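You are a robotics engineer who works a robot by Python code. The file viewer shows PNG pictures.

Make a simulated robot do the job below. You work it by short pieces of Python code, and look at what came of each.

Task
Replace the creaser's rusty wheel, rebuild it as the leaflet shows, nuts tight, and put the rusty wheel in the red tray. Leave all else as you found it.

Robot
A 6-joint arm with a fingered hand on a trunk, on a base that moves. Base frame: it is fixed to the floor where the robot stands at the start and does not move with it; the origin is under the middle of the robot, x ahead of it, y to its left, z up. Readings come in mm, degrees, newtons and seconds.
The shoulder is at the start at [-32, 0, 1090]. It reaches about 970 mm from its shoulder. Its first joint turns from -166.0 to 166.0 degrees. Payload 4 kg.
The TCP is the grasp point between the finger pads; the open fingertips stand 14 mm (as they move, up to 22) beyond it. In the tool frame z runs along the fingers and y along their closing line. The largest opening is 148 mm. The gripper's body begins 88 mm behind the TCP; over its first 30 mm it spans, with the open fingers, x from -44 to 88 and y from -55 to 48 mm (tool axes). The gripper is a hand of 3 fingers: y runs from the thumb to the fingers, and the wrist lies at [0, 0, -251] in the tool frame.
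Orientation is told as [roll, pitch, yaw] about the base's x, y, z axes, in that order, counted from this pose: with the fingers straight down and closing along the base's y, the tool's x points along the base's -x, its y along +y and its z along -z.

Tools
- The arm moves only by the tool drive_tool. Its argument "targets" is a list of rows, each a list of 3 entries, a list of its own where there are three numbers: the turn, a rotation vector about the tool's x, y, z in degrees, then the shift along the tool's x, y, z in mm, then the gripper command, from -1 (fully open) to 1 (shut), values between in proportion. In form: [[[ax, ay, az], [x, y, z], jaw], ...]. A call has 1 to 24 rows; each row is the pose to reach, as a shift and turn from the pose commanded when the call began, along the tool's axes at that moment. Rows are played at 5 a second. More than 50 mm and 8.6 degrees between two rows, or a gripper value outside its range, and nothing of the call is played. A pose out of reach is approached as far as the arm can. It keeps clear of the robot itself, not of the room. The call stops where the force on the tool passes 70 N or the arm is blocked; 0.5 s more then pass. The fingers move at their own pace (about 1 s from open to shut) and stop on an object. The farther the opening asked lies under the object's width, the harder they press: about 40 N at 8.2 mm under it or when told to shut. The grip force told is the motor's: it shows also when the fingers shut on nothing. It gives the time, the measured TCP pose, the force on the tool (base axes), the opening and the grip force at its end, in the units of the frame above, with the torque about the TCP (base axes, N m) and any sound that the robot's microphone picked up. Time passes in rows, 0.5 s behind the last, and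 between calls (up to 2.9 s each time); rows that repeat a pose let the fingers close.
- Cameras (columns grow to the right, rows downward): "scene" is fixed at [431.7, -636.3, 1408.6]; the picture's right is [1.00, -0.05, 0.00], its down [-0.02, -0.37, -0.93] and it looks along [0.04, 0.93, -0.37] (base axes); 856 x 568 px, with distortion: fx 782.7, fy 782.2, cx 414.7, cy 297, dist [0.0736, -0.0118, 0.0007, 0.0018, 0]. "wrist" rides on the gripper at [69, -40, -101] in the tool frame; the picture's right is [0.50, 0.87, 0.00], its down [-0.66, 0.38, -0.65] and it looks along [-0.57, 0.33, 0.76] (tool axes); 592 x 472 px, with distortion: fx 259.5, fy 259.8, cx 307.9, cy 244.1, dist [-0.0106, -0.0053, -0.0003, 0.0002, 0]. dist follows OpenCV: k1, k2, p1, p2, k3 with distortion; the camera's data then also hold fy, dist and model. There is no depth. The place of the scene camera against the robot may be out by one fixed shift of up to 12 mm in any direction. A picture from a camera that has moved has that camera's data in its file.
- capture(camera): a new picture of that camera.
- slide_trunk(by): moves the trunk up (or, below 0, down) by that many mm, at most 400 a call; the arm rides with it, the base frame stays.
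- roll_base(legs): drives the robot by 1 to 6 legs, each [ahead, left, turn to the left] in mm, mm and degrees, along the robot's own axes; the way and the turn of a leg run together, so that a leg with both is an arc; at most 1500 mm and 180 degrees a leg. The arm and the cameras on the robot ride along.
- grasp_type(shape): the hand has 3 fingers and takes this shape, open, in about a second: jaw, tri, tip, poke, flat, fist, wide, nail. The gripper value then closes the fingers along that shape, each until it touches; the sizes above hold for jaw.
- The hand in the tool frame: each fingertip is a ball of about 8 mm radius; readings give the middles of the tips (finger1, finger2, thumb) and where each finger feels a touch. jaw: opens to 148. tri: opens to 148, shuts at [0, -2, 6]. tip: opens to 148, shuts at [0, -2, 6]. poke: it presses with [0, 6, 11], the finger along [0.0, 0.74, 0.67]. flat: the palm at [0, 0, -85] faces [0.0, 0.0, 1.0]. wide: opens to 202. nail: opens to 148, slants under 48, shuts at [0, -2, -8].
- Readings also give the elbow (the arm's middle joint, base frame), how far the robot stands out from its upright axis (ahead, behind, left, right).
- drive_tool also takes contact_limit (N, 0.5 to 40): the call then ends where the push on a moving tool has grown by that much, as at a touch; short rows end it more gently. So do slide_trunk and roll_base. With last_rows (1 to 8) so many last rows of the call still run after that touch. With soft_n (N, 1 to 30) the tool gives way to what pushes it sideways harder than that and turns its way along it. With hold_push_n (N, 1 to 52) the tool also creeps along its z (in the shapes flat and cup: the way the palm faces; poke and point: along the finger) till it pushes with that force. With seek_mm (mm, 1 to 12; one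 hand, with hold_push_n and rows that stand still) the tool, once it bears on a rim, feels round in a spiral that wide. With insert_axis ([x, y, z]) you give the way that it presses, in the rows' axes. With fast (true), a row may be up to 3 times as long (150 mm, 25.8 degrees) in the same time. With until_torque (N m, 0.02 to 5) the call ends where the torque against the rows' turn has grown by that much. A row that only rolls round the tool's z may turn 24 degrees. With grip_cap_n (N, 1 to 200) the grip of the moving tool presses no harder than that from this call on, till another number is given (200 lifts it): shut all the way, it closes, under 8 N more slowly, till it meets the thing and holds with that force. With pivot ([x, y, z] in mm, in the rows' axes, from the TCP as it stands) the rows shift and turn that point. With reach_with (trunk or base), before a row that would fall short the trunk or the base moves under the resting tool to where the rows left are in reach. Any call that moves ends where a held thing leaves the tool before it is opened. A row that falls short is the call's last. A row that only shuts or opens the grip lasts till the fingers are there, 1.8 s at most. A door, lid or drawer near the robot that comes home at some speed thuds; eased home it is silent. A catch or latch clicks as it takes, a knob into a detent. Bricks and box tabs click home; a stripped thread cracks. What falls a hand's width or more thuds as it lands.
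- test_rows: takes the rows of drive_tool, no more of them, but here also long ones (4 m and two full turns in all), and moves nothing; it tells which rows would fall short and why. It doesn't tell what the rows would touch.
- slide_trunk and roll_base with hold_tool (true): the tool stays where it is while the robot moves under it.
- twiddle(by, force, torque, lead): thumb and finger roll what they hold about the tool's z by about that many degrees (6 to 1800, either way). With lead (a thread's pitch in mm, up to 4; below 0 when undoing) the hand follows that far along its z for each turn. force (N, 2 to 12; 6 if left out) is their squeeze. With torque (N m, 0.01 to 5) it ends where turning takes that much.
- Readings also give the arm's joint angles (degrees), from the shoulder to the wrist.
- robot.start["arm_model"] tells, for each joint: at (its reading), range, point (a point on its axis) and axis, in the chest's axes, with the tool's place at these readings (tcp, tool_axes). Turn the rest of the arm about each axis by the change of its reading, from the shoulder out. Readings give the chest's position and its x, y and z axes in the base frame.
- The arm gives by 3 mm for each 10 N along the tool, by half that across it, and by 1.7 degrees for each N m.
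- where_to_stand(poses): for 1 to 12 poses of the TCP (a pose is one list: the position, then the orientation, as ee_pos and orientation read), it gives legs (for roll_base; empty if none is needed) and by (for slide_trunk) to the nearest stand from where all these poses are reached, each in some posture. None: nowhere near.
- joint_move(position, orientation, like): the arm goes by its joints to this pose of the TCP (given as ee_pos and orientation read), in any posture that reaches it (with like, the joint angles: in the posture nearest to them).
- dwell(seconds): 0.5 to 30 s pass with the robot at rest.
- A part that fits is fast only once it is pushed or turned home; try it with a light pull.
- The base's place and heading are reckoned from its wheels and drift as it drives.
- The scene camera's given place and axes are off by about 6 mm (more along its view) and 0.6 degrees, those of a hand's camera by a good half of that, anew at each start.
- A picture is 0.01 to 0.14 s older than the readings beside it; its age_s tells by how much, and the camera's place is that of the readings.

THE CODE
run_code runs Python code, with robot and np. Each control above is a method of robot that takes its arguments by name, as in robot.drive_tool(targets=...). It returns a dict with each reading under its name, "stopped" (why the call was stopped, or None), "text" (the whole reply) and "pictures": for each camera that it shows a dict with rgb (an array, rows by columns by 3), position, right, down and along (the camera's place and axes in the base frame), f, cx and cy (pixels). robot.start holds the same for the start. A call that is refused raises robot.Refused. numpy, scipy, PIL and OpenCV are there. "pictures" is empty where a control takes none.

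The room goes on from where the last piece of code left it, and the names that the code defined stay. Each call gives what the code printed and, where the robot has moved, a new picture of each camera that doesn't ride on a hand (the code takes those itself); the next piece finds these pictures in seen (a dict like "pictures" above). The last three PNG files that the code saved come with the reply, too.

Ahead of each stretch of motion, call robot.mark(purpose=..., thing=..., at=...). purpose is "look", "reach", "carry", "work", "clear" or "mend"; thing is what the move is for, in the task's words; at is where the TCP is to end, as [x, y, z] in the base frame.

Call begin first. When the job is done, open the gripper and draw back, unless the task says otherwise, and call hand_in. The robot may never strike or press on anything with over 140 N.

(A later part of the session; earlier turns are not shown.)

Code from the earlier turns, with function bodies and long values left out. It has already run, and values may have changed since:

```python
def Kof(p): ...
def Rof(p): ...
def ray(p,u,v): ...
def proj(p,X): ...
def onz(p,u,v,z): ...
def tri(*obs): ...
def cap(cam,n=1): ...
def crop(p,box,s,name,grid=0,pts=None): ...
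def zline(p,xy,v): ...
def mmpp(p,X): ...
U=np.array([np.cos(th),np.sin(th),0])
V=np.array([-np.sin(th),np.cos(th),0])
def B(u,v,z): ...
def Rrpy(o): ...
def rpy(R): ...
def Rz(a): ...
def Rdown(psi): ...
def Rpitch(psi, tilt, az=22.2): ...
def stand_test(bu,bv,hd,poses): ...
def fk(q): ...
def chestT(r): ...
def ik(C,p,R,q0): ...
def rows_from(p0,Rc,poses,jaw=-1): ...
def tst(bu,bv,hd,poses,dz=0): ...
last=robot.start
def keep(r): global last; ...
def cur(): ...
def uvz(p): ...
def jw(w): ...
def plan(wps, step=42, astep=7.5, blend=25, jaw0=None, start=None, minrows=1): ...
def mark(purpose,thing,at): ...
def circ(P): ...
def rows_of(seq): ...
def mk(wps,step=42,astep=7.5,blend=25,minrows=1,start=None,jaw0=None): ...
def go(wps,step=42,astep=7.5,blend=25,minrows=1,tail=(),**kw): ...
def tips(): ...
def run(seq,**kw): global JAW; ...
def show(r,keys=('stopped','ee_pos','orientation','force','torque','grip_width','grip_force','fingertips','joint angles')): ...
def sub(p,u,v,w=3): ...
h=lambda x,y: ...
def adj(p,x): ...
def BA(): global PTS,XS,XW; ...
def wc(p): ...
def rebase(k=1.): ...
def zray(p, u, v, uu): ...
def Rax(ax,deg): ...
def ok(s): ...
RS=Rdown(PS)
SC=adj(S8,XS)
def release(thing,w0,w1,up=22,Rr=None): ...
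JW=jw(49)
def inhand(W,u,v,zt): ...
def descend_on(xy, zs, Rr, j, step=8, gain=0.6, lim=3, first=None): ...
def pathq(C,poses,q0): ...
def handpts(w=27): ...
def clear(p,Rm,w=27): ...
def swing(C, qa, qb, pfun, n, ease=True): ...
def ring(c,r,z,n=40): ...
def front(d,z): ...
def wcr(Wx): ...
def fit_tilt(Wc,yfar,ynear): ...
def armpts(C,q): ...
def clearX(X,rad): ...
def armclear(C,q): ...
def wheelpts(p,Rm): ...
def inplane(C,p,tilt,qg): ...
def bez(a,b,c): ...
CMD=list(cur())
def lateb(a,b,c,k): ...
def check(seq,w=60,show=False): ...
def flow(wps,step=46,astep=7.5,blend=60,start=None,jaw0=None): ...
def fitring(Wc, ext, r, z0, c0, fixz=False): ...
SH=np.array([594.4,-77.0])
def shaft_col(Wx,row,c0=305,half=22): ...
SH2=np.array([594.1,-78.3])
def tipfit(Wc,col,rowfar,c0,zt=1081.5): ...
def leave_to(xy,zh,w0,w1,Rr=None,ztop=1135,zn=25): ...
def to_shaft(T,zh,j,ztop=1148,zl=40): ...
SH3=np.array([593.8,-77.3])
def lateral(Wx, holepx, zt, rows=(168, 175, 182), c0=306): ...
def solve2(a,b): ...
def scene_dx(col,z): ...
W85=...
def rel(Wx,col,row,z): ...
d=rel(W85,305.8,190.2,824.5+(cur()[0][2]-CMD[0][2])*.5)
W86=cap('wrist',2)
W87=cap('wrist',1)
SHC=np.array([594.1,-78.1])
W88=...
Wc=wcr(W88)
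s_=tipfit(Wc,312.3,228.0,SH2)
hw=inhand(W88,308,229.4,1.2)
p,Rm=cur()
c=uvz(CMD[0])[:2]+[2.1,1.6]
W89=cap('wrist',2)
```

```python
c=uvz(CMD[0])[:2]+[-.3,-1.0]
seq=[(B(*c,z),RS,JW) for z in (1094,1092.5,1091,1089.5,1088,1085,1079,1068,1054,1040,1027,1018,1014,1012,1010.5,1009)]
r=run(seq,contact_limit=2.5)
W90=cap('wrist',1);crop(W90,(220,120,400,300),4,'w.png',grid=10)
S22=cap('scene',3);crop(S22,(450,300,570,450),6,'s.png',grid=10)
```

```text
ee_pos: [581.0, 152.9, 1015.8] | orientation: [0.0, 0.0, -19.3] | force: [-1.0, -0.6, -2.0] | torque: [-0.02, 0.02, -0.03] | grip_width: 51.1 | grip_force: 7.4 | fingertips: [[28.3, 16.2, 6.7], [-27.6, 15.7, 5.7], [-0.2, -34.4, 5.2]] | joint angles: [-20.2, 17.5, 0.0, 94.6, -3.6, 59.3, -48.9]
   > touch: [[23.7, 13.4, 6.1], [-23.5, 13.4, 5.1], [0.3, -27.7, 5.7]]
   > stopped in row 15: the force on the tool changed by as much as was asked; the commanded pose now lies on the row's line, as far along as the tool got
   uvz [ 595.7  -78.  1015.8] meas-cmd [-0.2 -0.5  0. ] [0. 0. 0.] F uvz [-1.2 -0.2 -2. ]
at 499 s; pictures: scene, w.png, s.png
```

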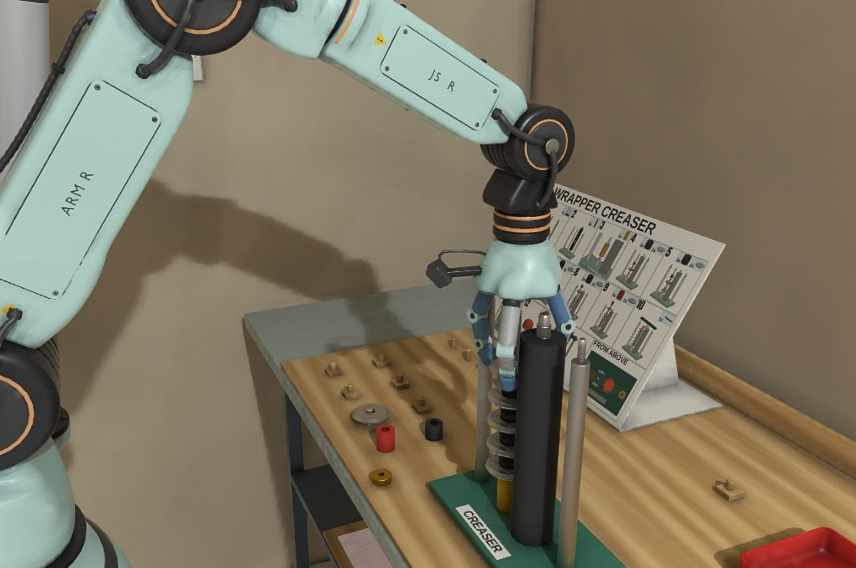

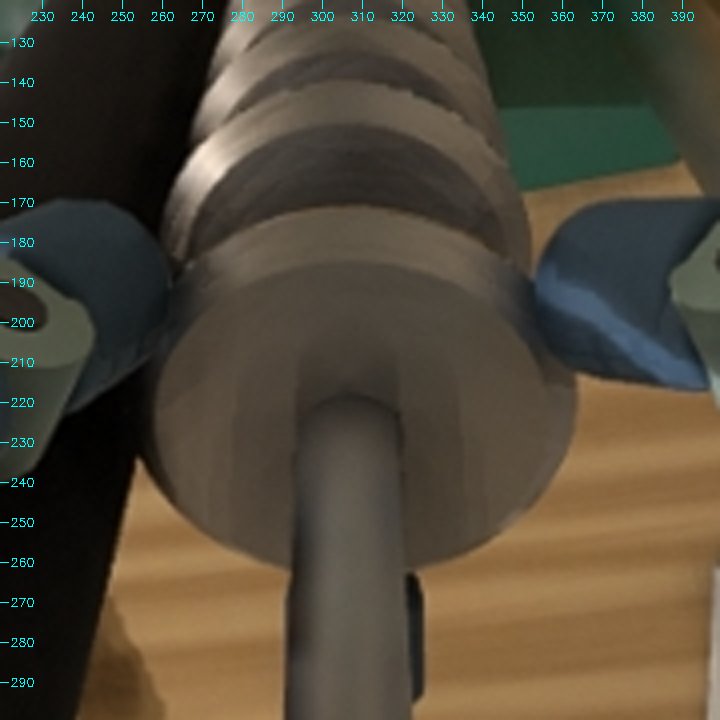

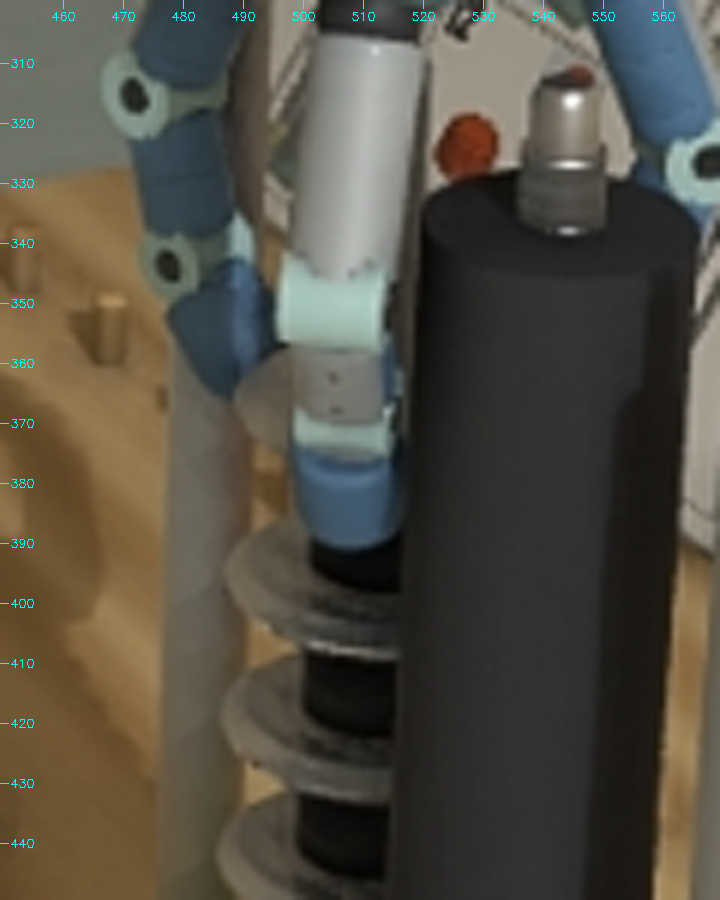

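```python
c=uvz(CMD[0])[:2]+[-1.3,0]
r=run([(B(*c,1013),RS,JW),(B(*c,1010.5),RS,JW)])
mark('clear','wheel',B(*c,1035))
r=run([(B(*c,1010.5),RS,jw(58)),(B(*c,1010.5),RS,jw(63)),(B(*c,1018),RS,jw(63)),(B(*c,1035),RS,jw(60))])
S23=cap('scene',3);crop(S23,(450,300,570,450),6,'s.png',grid=10)
W91=cap('wrist',1);crop(W91,(220,120,400,300),4,'w.png',grid=10)
```

```text
ee_pos: [579.3, 153.3, 1009.4] | orientation: [0.0, 0.0, -19.3] | force: [-0.1, -0.5, -0.4] | torque: [-0.05, 0.0, 0.0] | grip_width: 51.4 | grip_force: 6.9 | fingertips: [[27.8, 16.2, 5.2], [-28.7, 15.1, 4.8], [-0.2, -34.4, 5.2]] | joint angles: [-20.2, 17.7, 0.0, 95.4, -3.7, 58.4, -48.7]
   > touch: [[22.8, 13.0, 5.3], [-24.7, 12.7, 5.5], [0.7, -28.3, 6.5]]
   uvz [ 594.3  -76.9 1009.4] meas-cmd [-0.3  0.6 -1.1] [0. 0. 0.] F uvz [-0.3 -0.4 -0.4]
ee_pos: [578.8, 151.7, 1032.3] | orientation: [0.0, 0.0, -19.3] | force: [0.1, -0.5, 0.8] | torque: [0.03, 0.03, -0.02] | grip_width: 58.5 | grip_force: 0.1 | fingertips: [[31.7, 18.2, 6.0], [-30.7, 17.8, 6.3], [0.1, -36.7, 5.8]] | joint angles: [-20.1, 16.2, 0.0, 93.4, -3.5, 61.8, -49.0]
   uvz [ 593.2  -78.2 1032.3] meas-cmd [-1.4 -0.7 -2.7] [0. 0. 0.] F uvz [-0.1 -0.5  0.8]
at 502 s; pictures: scene, s.png, w.png
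```

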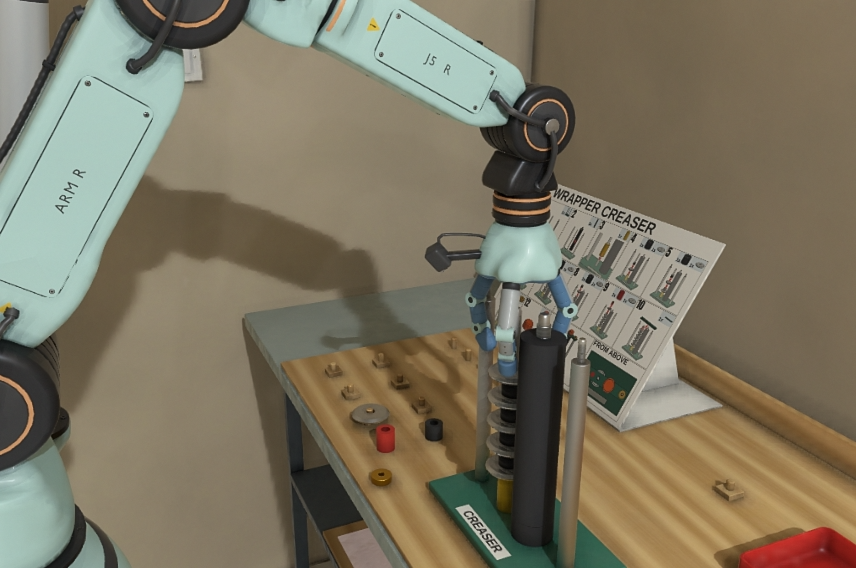

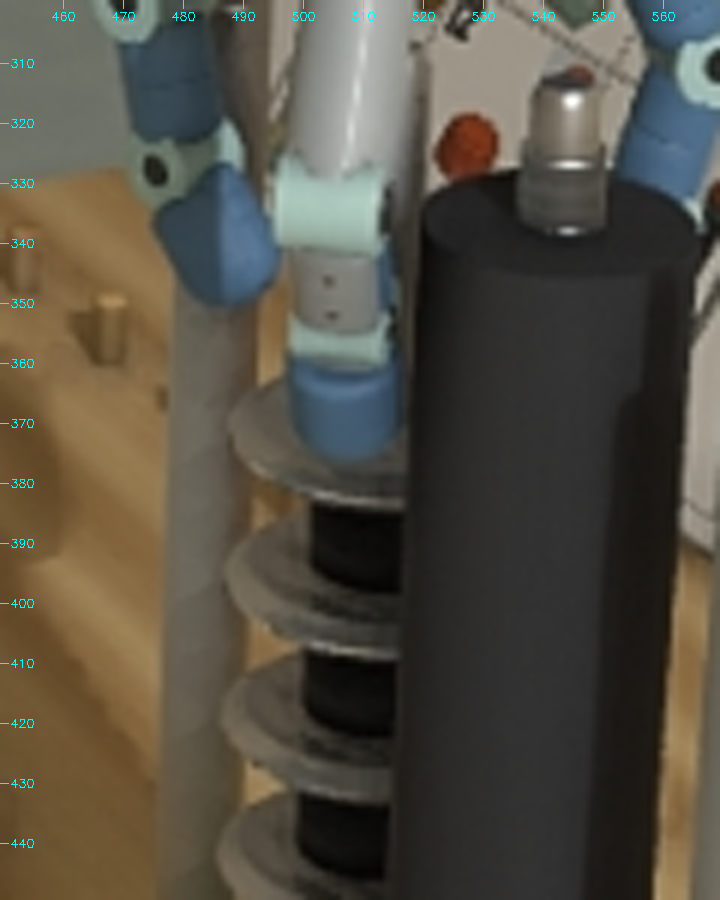

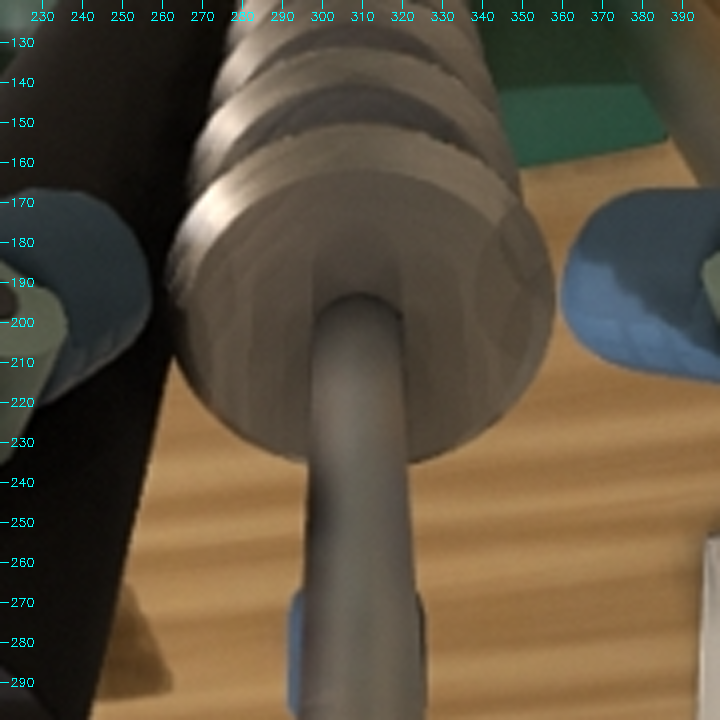

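```python
BK2=np.array([592.8,126.2])
mark('reach','black spacer',B(*BK2,830))
seq=leave_to(BK2,866,46,42)
if check(seq)>-1.5 and ok(seq):
    r=run(seq)
    W92=cap('wrist',2);Wc=wcr(W92);crop(W92,(250,140,370,250),8,'w.png',grid=10,pts=proj(Wc,np.vstack([ring(BK2,13,832.5,24),ring(BK2,6.3,832.5,12)])))
```

```text
rows 14 least clearance 0.0 ik err 0.0 end q [-42.  35.   0.  95.  -9.  43. -23.]
ee_pos: [499.4, 341.7, 864.4] | orientation: [-0.1, 0.0, -19.3] | force: [0.0, 0.3, -0.3] | torque: [-0.01, -0.01, 0.02] | grip_width: 42.3 | grip_force: 0.0 | fingertips: [[25.1, 15.2, 5.5], [-25.5, 14.8, 6.6], [-0.7, -28.9, 6.7]] | joint angles: [-41.8, 35.1, 0.0, 95.4, -8.9, 43.0, -22.7]
   uvz [591.5 127.7 864.4] meas-cmd [-1.3  1.5 -1.6] [-0.1  0.   0. ] F uvz [ 0.1  0.3 -0.3]
at 505 s; pictures: scene, w.png
```

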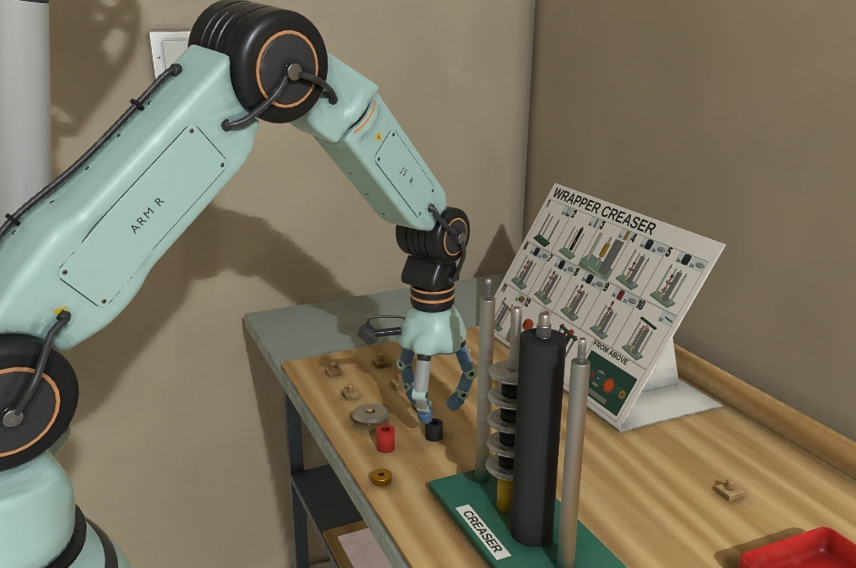

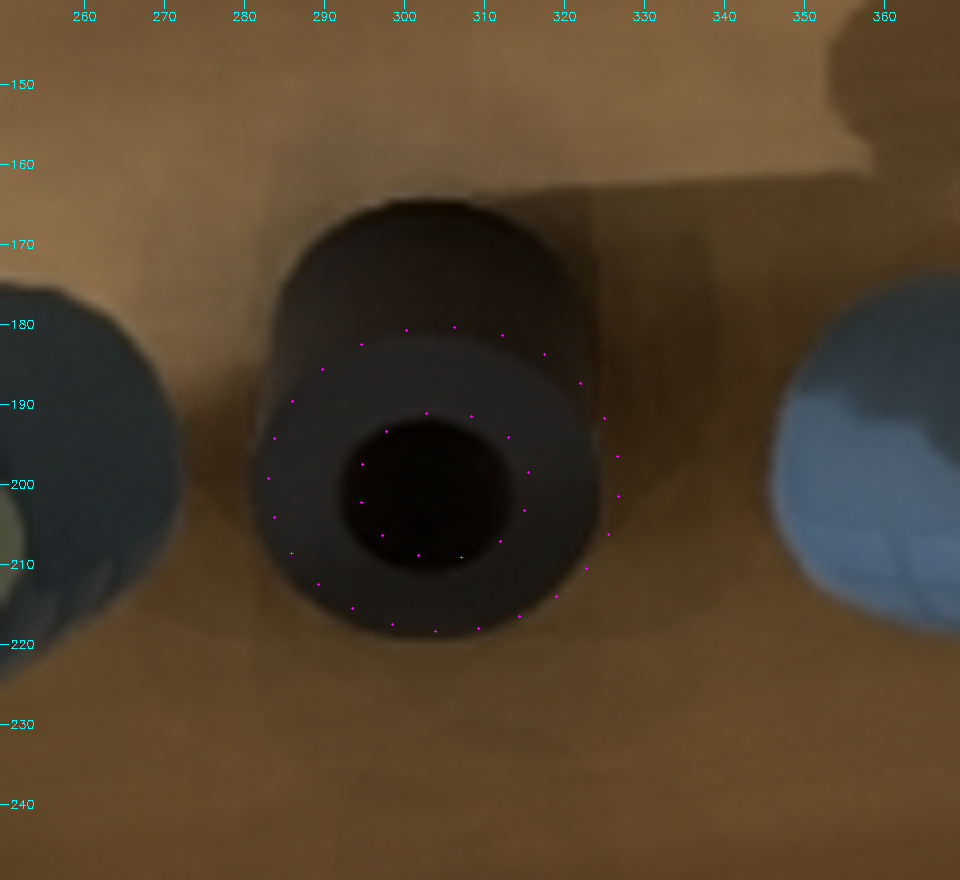

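```python
d=rel(W92,302.7,201.5,832.5);xy=uvz(cur()[0])[:2]+d;print(d,xy)
c=xy+[1.0,.2]
r=go([(B(*c,848),RS,jw(40)),(B(*c,830.5),RS,jw(38))],step=10,contact_limit=3)
W93=cap('wrist',1);crop(W93,(240,170,380,290),5,'w0.png',grid=10)
```

```text
[ 1.7 -3. ] [593.2 124.7]
ee_pos: [502.8, 340.2, 829.2] | orientation: [0.0, 0.0, -19.3] | force: [0.0, -1.3, 0.7] | torque: [0.0, 0.0, -0.02] | grip_width: 38.4 | grip_force: 0.0 | fingertips: [[22.7, 12.4, 6.0], [-23.0, 13.1, 5.7], [-0.6, -27.0, 5.8]] | joint angles: [-41.0, 38.8, 0.0, 95.1, -9.4, 39.5, -22.7]
   uvz [594.1 125.  829.2] meas-cmd [-0.2  0.1 -1.3] [0. 0. 0.] F uvz [-0.5 -1.2  0.7]
at 507 s; pictures: scene, w0.png
```

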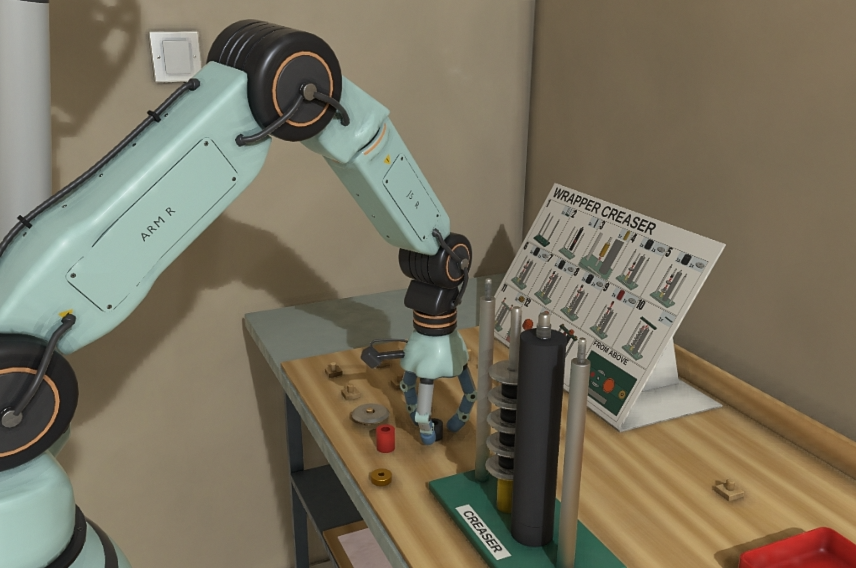

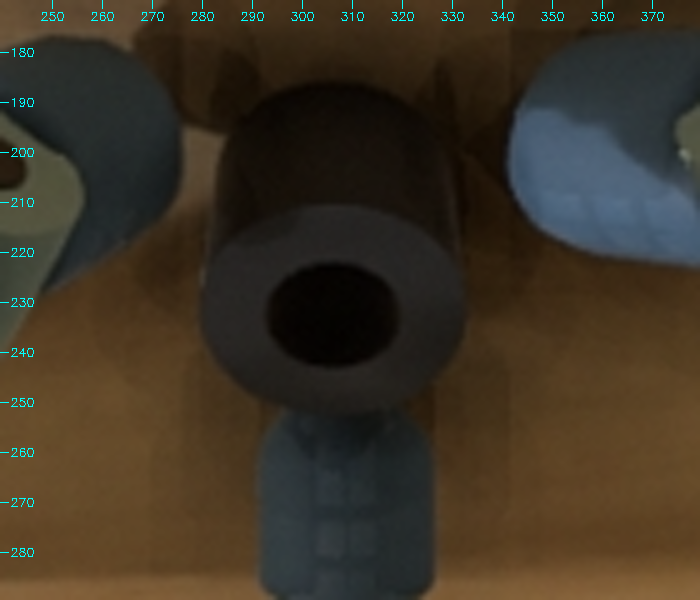

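```python
c=CMD[0].copy()
r=run([(c,RS,jw(29)),(c,RS,1.),(c,RS,1.),(c,RS,1.)],grip_cap_n=12)
zg=cur()[0][2]
if 21<last['grip_width']<27 and last['grip_force']>8:
    mark('carry','black spacer',B(*SHC,1028))
    seq=to_shaft(SHC+[.4,0],1111,1.)
    if check(seq)>5 and ok(seq):
        r=run(seq)
        W94=cap('wrist',2);crop(W94,(240,130,380,290),6,'w.png',grid=10)
        S24=cap('scene',4);crop(S24,(470,250,570,340),9,'s.png',grid=10)
```

```text
ee_pos: [502.3, 341.0, 828.9] | orientation: [0.0, 0.0, -19.3] | force: [-0.2, -0.5, -0.9] | torque: [0.01, -0.01, 0.0] | grip_width: 25.4 | grip_force: 10.4 | fingertips: [[16.1, 8.5, 4.9], [-15.5, 8.4, 4.6], [0.1, -19.7, 5.0]] | joint angles: [-41.0, 38.9, 0.0, 95.1, -9.4, 39.4, -22.7]
   > mean force: [-0.04, -0.16, 0.18]
   > touch: [[11.2, 6.4, 5.2], [-10.6, 6.9, 5.1], [2.0, -13.4, 5.0]]
   uvz [593.9 125.9 828.9] meas-cmd [-0.3  1.1 -1.6] [0. 0. 0.] F uvz [-0.4 -0.4 -0.9]
rows 14 least clearance 14.0 ik err 0.0 end q [-21.  13.   0.  85.  -3.  73. -49.]
ee_pos: [577.7, 152.4, 1109.4] | orientation: [-0.1, 0.1, -19.3] | force: [-0.6, 0.2, -0.2] | torque: [0.0, 0.01, -0.01] | grip_width: 24.9 | grip_force: 11.3 | fingertips: [[16.1, 8.5, 4.9], [-14.7, 7.8, 5.0], [-0.2, -17.2, 5.2]] | joint angles: [-20.7, 12.7, 0.0, 85.7, -3.3, 73.0, -49.2]
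   > touch: [[10.3, 7.3, 5.1], [-8.9, 7.3, 5.2], [1.1, -12.9, 5.0]]
   uvz [ 592.5  -77.2 1109.4] meas-cmd [-2.   0.9 -1.6] [-0.1  0.1  0. ] F uvz [-0.5  0.4 -0.2]
at 512 s; pictures: scene, w.png, s.png
```

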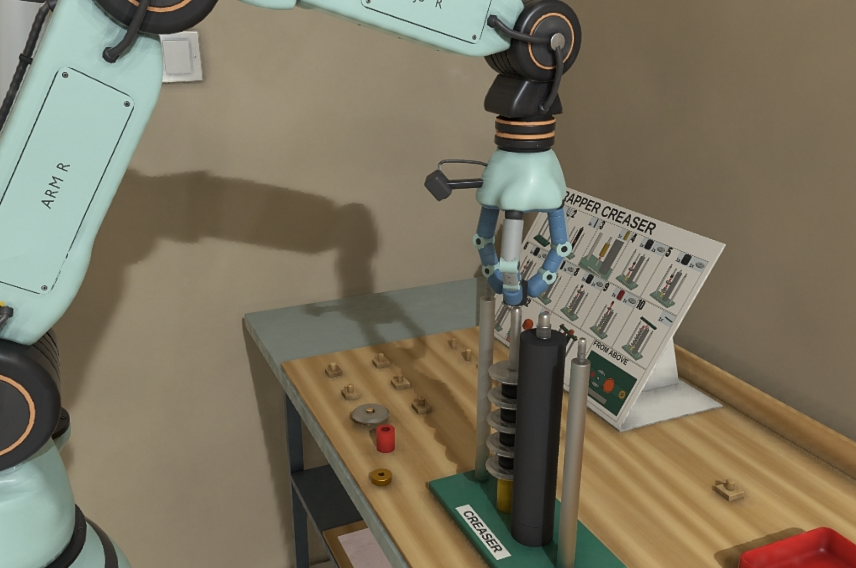

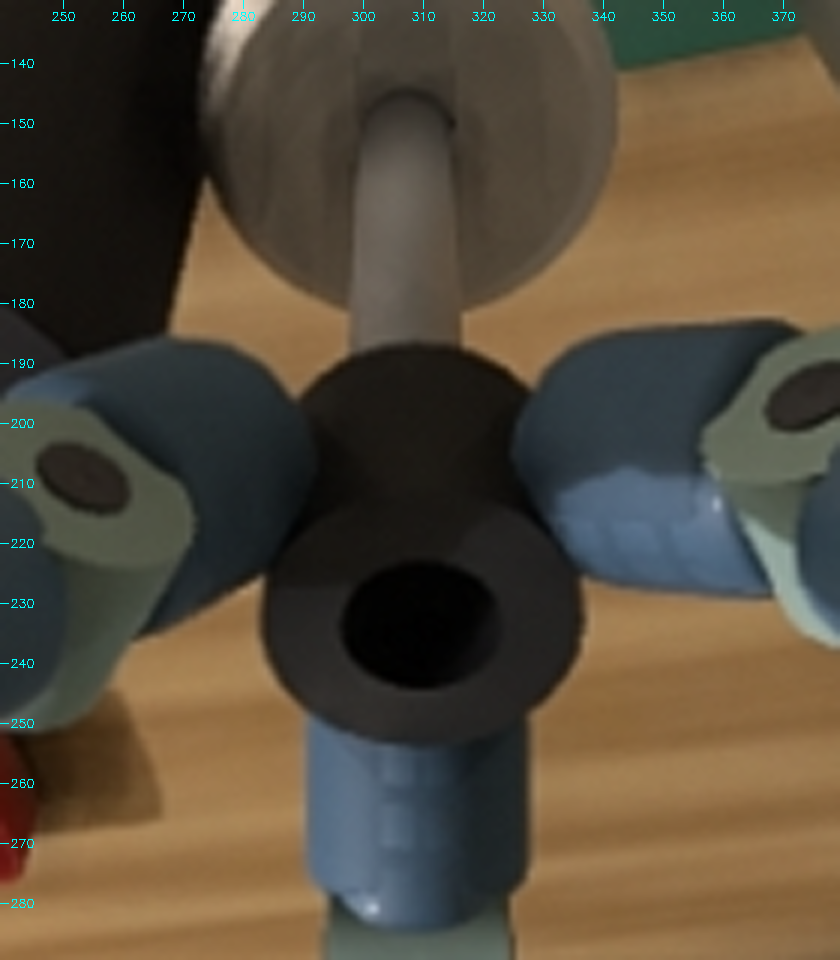

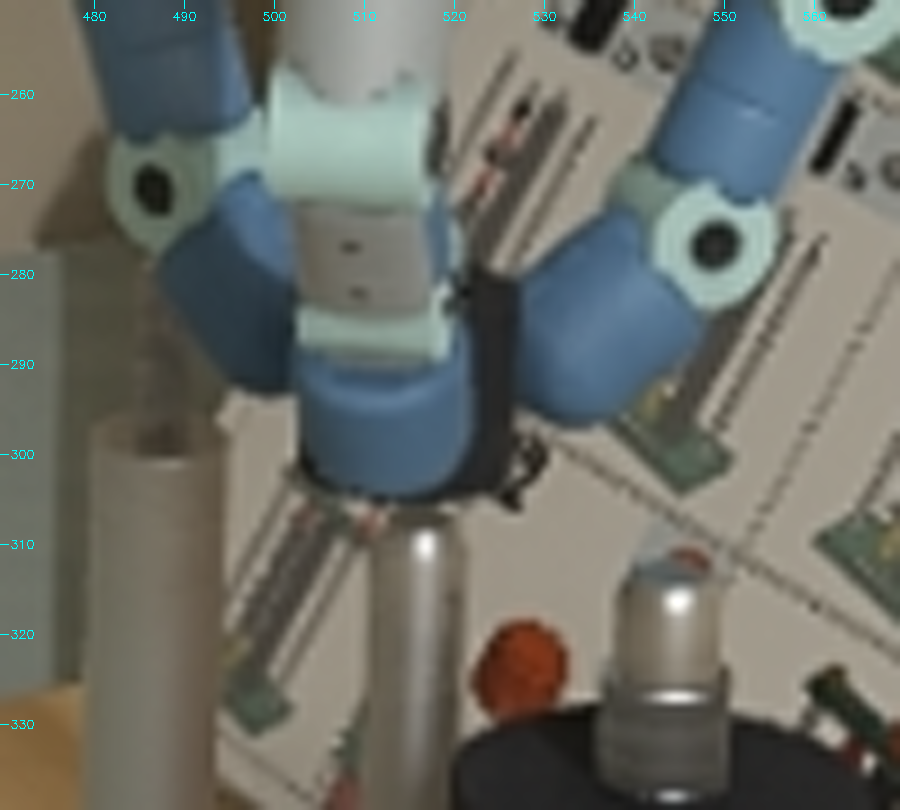

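```python
a,hc=lateral(W94,(309.7,233.5),-1.8,rows=(172,178,184),c0=307)
o=solve2(a,scene_dx(514.65,1092));print('offset',o,'by reading',hc-SH3)
o=(2*o+(hc-SH3))/3
c=uvz(CMD[0])[:2]-.85*o;print(c)
seq=[(B(*c,z),RS,1.) for z in (1110,1108,1106.5,1105,1103.5,1102,1099,1092,1080,1066,1052,1041,1035,1032.5,1031,1029.8)]
r=run(seq,contact_limit=3.5)
W95=cap('wrist',1);crop(W95,(220,120,400,300),4,'w.png',grid=10)
S25=cap('scene',3);crop(S25,(450,280,570,430),6,'s.png',grid=10)
```

```text
hole in tool [ 0.4  0.9 -1.8] uv [592.8 -76.2] lateral [ 1.2 -2.   1.1]
offset [-2.5  0.6] by reading [-1.   1.1]
[596.2 -78.8]
ee_pos: [580.3, 152.4, 1029.9] | orientation: [0.0, 0.0, -19.3] | force: [-0.2, -0.5, 1.2] | torque: [0.01, 0.01, 0.0] | grip_width: 24.8 | grip_force: 12.0 | fingertips: [[16.1, 8.5, 4.9], [-14.7, 7.8, 5.0], [-0.2, -17.2, 5.2]] | joint angles: [-20.1, 16.7, 0.0, 93.4, -3.5, 61.3, -49.1]
   > touch: [[11.1, 6.9, 5.4], [-8.6, 7.0, 4.8], [0.6, -13.2, 5.0]]
   uvz [ 594.9  -78.2 1029.9] meas-cmd [-1.4  0.6  0.1] [0. 0. 0.] F uvz [-0.4 -0.4  1.2]
at 517 s; pictures: scene, w.png, s.png
```

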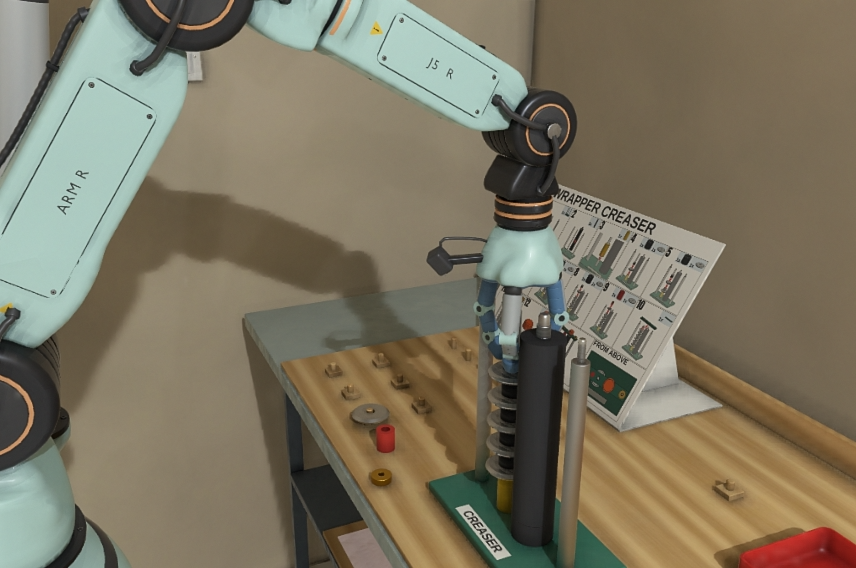

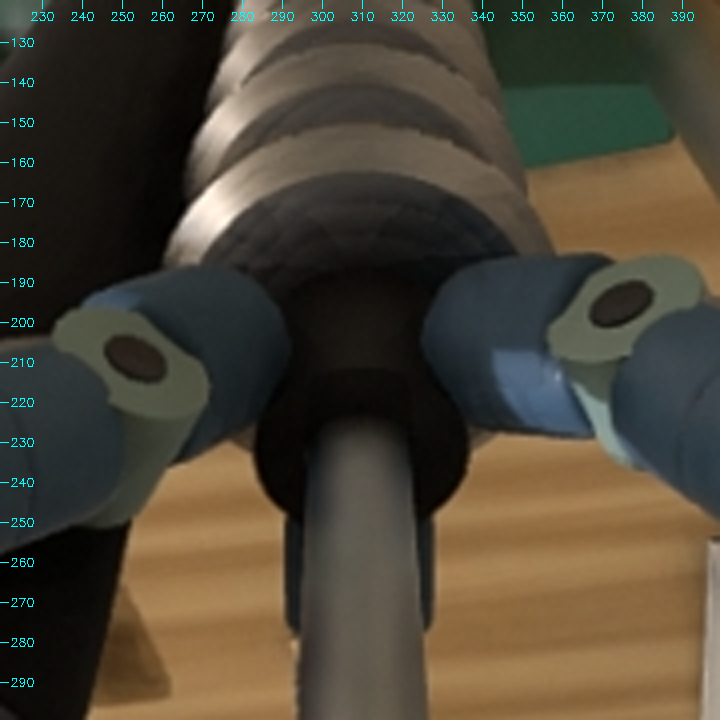

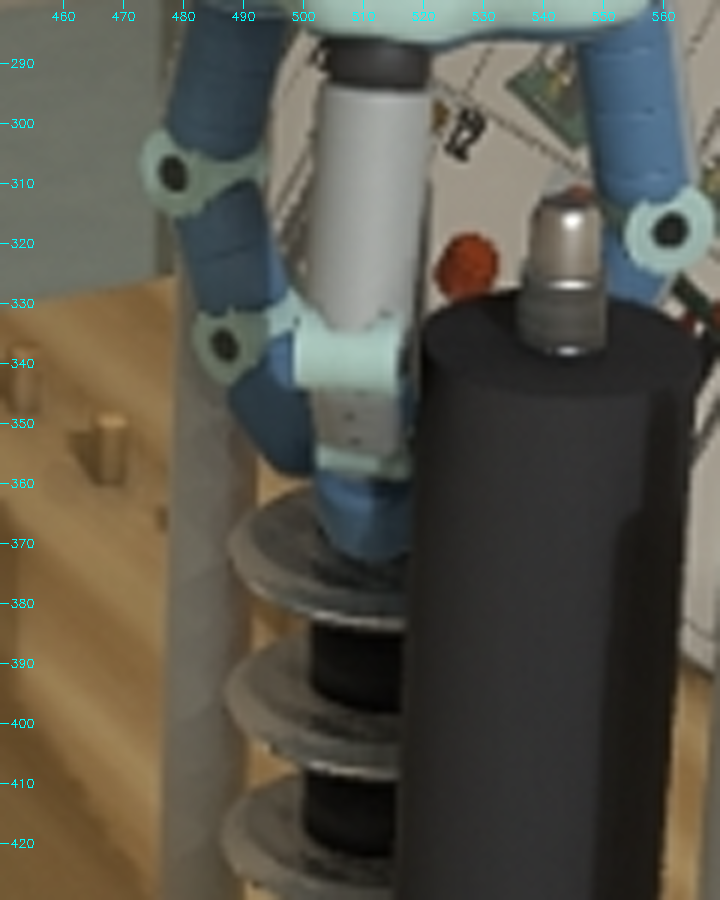

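```python
c=CMD[0].copy();mark('clear','black spacer',c+[0,0,12])
r=run([(c,RS,jw(30)),(c,RS,jw(38)),(c-U*1+V*.6+[0,0,12],RS,jw(38))])
WH1=np.array([527.4,205.0])
mark('reach','wheel',B(*WH1,825.2))
seq=leave_to(WH1,868,40,68)
if check(seq)>-1.5 and ok(seq):
    r=run(seq)
    W96=cap('wrist',2);Wc=wcr(W96)
    crop(W96,(250,120,370,230),8,'w.png',grid=10,pts=proj(Wc,np.vstack([ring(WH1,28.3,820.5),ring(WH1,24.2,824.5),ring(WH1,6.65,824.5,16)])))
```

```text
ee_pos: [580.1, 150.8, 1040.7] | orientation: [0.0, 0.0, -19.3] | force: [-0.1, 0.3, -0.1] | torque: [-0.02, 0.0, -0.01] | grip_width: 37.7 | grip_force: 0.0 | fingertips: [[23.8, 13.4, 6.5], [-23.5, 13.5, 5.4], [0.0, -27.0, 6.2]] | joint angles: [-20.1, 15.9, 0.0, 92.6, -3.5, 62.9, -49.2]
   uvz [ 594.1  -79.6 1040.7] meas-cmd [-1.2 -1.4 -1.1] [0. 0. 0.] F uvz [ 0.   0.3 -0.1]
rows 15 least clearance 2.0 ik err 0.0 end q [-52.  33.   0. 102. -11.  40. -10.]
ee_pos: [407.7, 388.1, 868.0] | orientation: [-0.1, 0.1, -19.3] | force: [-0.3, -0.1, 0.7] | torque: [-0.01, -0.03, 0.02] | grip_width: 67.4 | grip_force: 0.0 | fingertips: [[35.9, 20.1, 6.1], [-36.0, 21.4, 6.3], [0.0, -42.1, 5.6]] | joint angles: [-52.6, 32.8, 0.0, 101.9, -11.2, 40.2, -9.7]
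   uvz [524.1 205.3 868. ] meas-cmd [-3.3  0.3  0. ] [-0.1  0.1  0. ] F uvz [-0.3  0.   0.7]
at 522 s; pictures: scene, w.png
```

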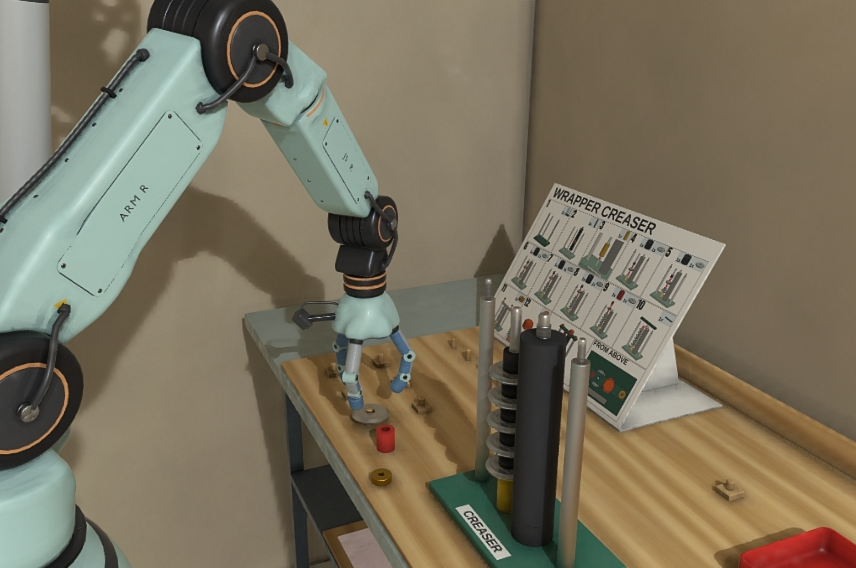

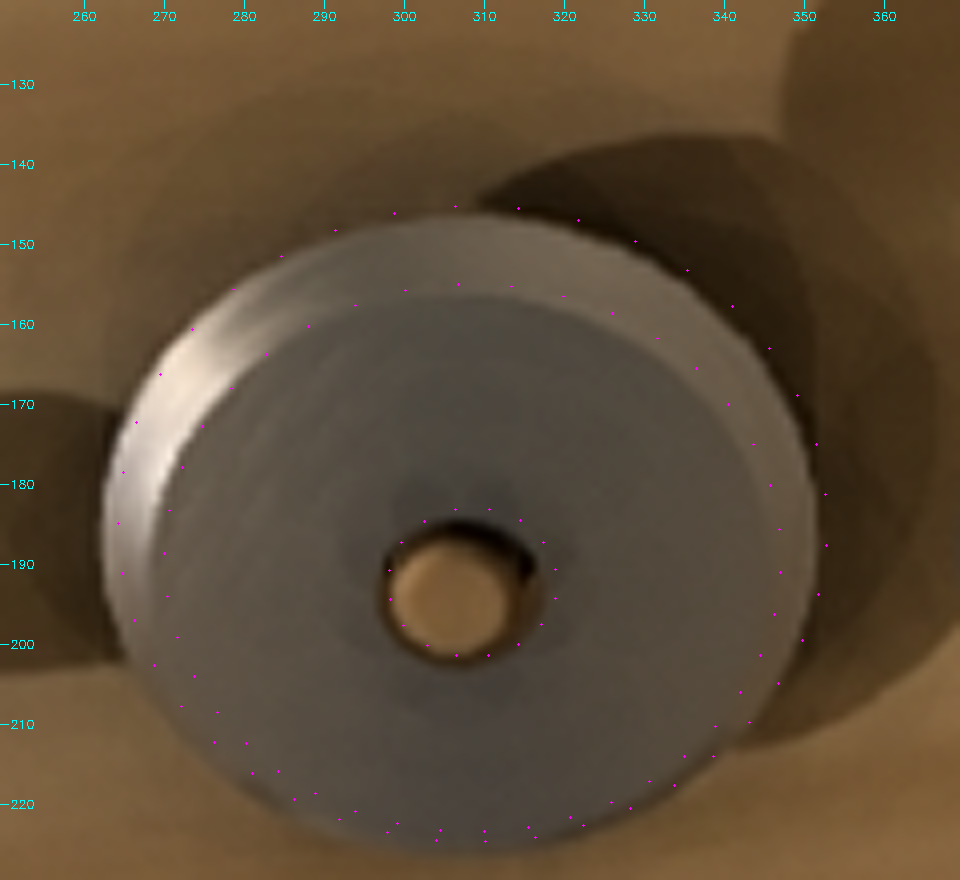

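```python
d=rel(W96,306.9,193.7,824.5+.7);xy=uvz(cur()[0])[:2]+d;print(d,xy)
c=xy+[1.6,.5]
r=go([(B(*c,848),RS,jw(67)),(B(*c,825.6),RS,jw(66))],step=10,contact_limit=3)
W97=cap('wrist',2);crop(W97,(220,160,400,320),5,'w.png',grid=10)
```

```text
[ 3.5 -1.4] [527.6 203.9]
ee_pos: [412.5, 389.8, 824.1] | orientation: [0.0, 0.0, -19.3] | force: [0.1, -0.1, -0.1] | torque: [-0.02, 0.01, 0.04] | grip_width: 66.4 | grip_force: 0.1 | fingertips: [[35.9, 20.1, 6.1], [-36.0, 21.4, 6.3], [-0.4, -40.7, 5.9]] | joint angles: [-51.8, 37.8, 0.0, 101.4, -12.3, 35.7, -9.2]
   uvz [529.2 205.  824.1] meas-cmd [ 0.   0.7 -1.5] [0. 0. 0.] F uvz [ 0.1 -0.1 -0.1]
at 524 s; pictures: scene, w.png
```

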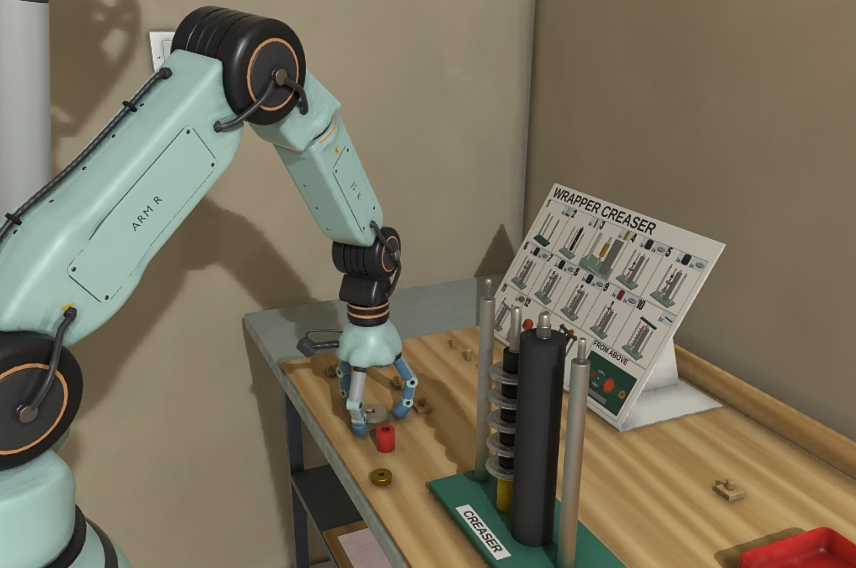

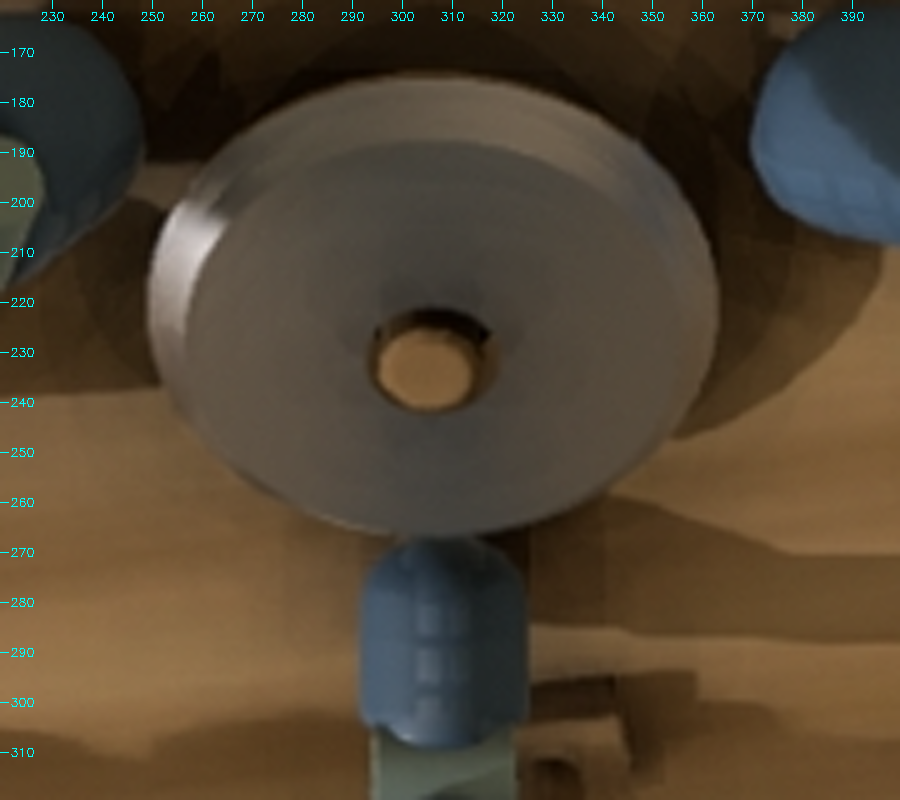

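```python
c=CMD[0].copy()-V*.8+np.array([0,0,.9])
r=run([(c,RS,jw(59)),(c,RS,JW),(c,RS,JW),(c,RS,JW)],grip_cap_n=7)
W98=cap('wrist',1);crop(W98,(220,160,400,320),4,'w0.png',grid=10)
SHC=np.array([595.2,-77.8])
if 5<last['grip_force'] and 50<last['grip_width']<56 and all(isinstance(t,list) for t in last['touch']):
    mark('carry','wheel',B(*SHC,1039))
    seq=[(c+[0,0,z],RS,JW) for z in (4,12,26)]+flow([(c+[0,0,90],RS,JW),(B(565,65,1138),RS,JW),(B(*SHC,1140),RS,JW),(B(*SHC,1096.5),RS,JW)],step=38,blend=40,start=(c+[0,0,26],RS),jaw0=JW)
    if check(seq)>5 and ok(seq):
        r=run(seq)
        W99=cap('wrist',2);crop(W99,(270,195,345,265),12,'w.png',grid=5)
        S26=cap('scene',4);z=cur()[0][2]
        crop(S26,(470,270,570,350),10,'s.png',grid=10,pts=proj(SC,np.vstack([ring(SH,28.3,z-4.3),ring(SH,6,1060,12)])))
```

```text
ee_pos: [411.6, 390.0, 824.2] | orientation: [0.0, 0.0, -19.3] | force: [-0.1, -1.2, -0.1] | torque: [0.0, -0.01, 0.02] | grip_width: 53.6 | grip_force: 6.7 | fingertips: [[27.7, 15.3, 5.3], [-28.1, 15.6, 5.2], [-0.2, -33.2, 4.9]] | joint angles: [-51.7, 37.7, 0.0, 101.6, -12.3, 35.6, -9.2]
   > mean force: [0.07, 0.17, 0.16]
   > touch: [[23.0, 12.9, 3.7], [-23.4, 12.8, 4.2], [-0.1, -27.6, 3.7]]
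   uvz [528.4 205.6 824.2] meas-cmd [-0.7  2.  -2.3] [0. 0. 0.] F uvz [-0.5 -1.1 -0.1]
rows 18 least clearance 10.0 ik err 0.0 end q [-21.  13.   0.  87.  -3.  71. -49.]
ee_pos: [578.1, 154.1, 1095.3] | orientation: [0.0, 0.1, -19.3] | force: [-0.5, -0.2, -0.9] | torque: [-0.02, 0.01, -0.02] | grip_width: 53.1 | grip_force: 7.0 | fingertips: [[27.7, 15.3, 5.3], [-28.1, 15.6, 5.2], [0.5, -33.1, 5.3]] | joint angles: [-20.8, 13.4, 0.0, 87.0, -3.3, 71.0, -49.0]
   > touch: [[23.5, 13.5, 4.0], [-23.4, 13.8, 3.0], [-0.1, -28.4, 4.4]]
   uvz [ 593.5  -75.8 1095.3] meas-cmd [-1.7  2.  -1.2] [0.  0.1 0. ] F uvz [-0.5  0.  -0.9]
at 529 s; pictures: scene, w0.png, w.png, s.png
```

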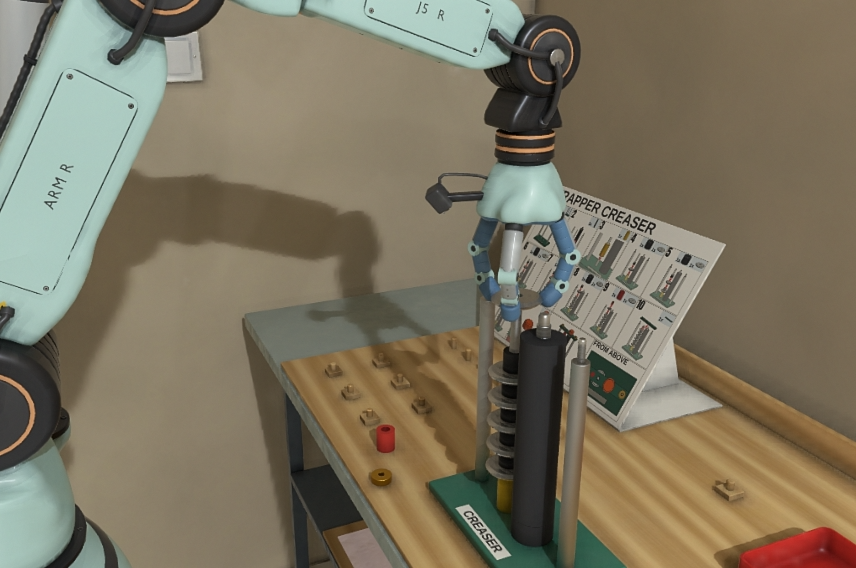

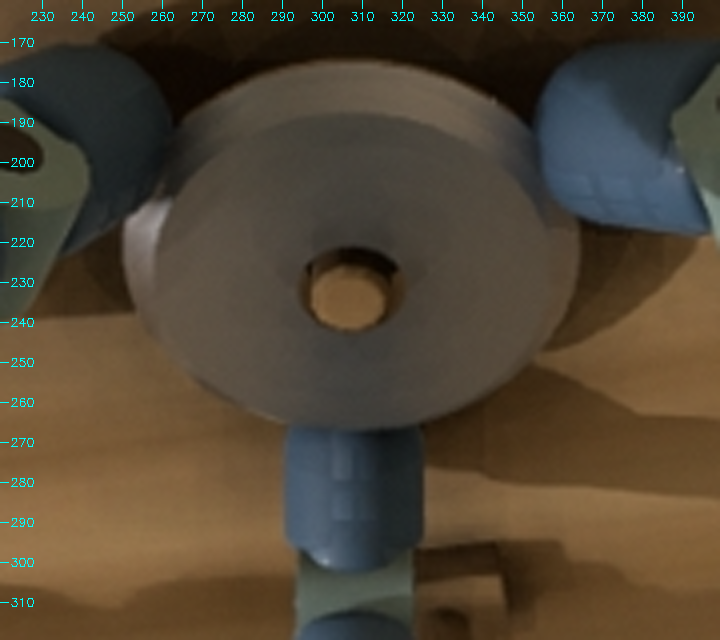

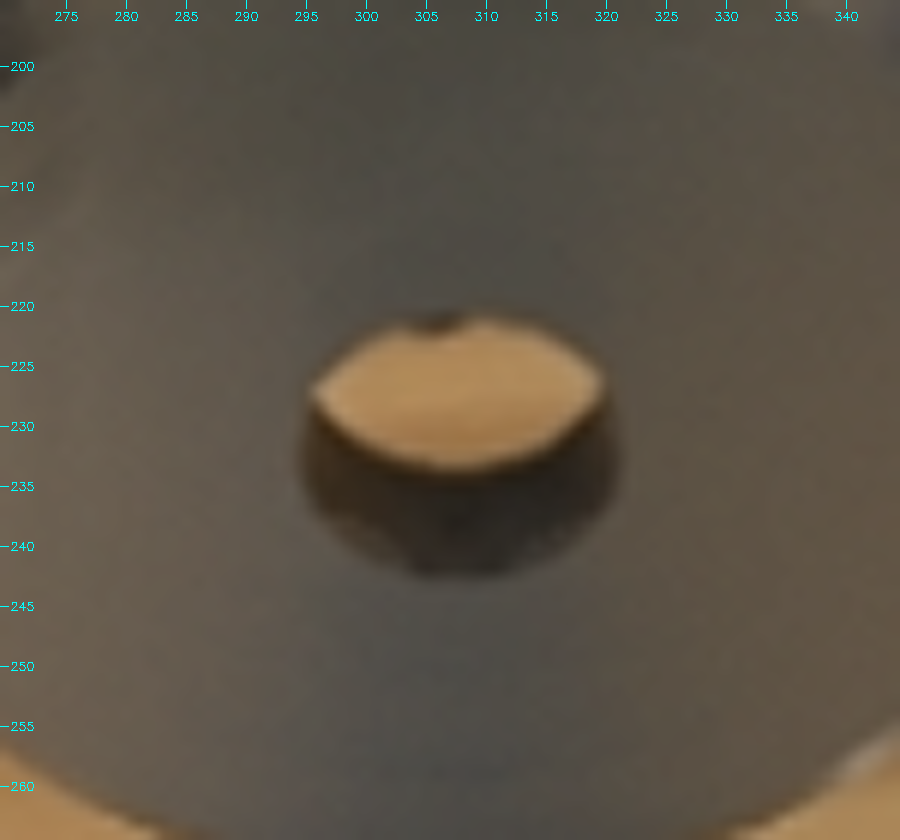

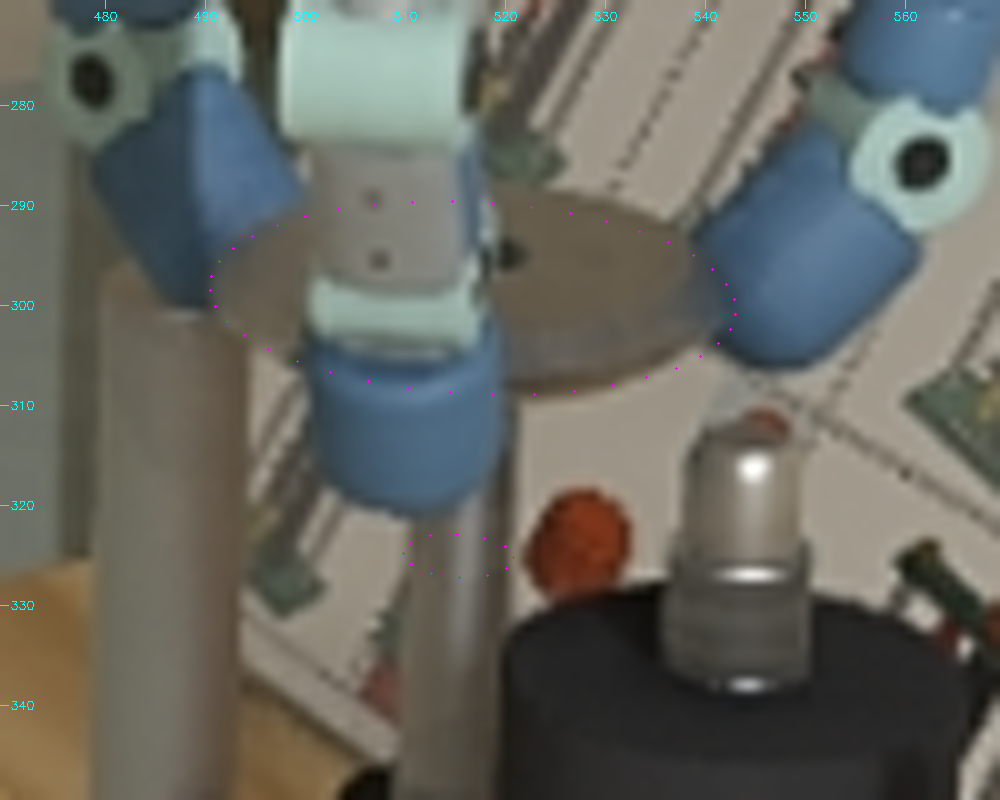

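```python
c=uvz(CMD[0])[:2]+[.1,-1.1]
seq=[(B(*c,z),RS,JW) for z in (1094.5,1092.5,1091,1089.5,1088,1086.5,1084,1078,1068,1056,1048,1044,1042,1040.5)]
r=run(seq,contact_limit=3)
W100=cap('wrist',1);crop(W100,(220,120,400,300),4,'w.png',grid=10)
S27=cap('scene',3);crop(S27,(450,280,570,430),6,'s.png',grid=10)
```

```text
ee_pos: [578.6, 149.9, 1054.5] | orientation: [-0.1, 0.0, -19.3] | force: [-1.0, -1.1, -2.0] | torque: [0.01, 0.02, -0.02] | grip_width: 45.3 | grip_force: 7.2 | fingertips: [[20.4, 11.9, 3.1], [-21.6, 13.0, 4.5], [0.0, -28.3, 4.4]] | joint angles: [-20.1, 15.0, 0.0, 91.2, -3.4, 65.2, -49.3]
   > touch: [[22.9, 13.1, -5.6], [-22.3, 12.9, -4.1], [0.1, -25.5, -3.5]]
   > stopped in row 11: the force on the tool changed by as much as was asked; the commanded pose now lies on the row's line, as far along as the tool got
   uvz [ 592.3  -79.8 1054.5] meas-cmd [-3.  -0.9  0. ] [-0.1  0.   0. ] F uvz [-1.3 -0.6 -2. ]
at 532 s; pictures: scene, w.png, s.png
```

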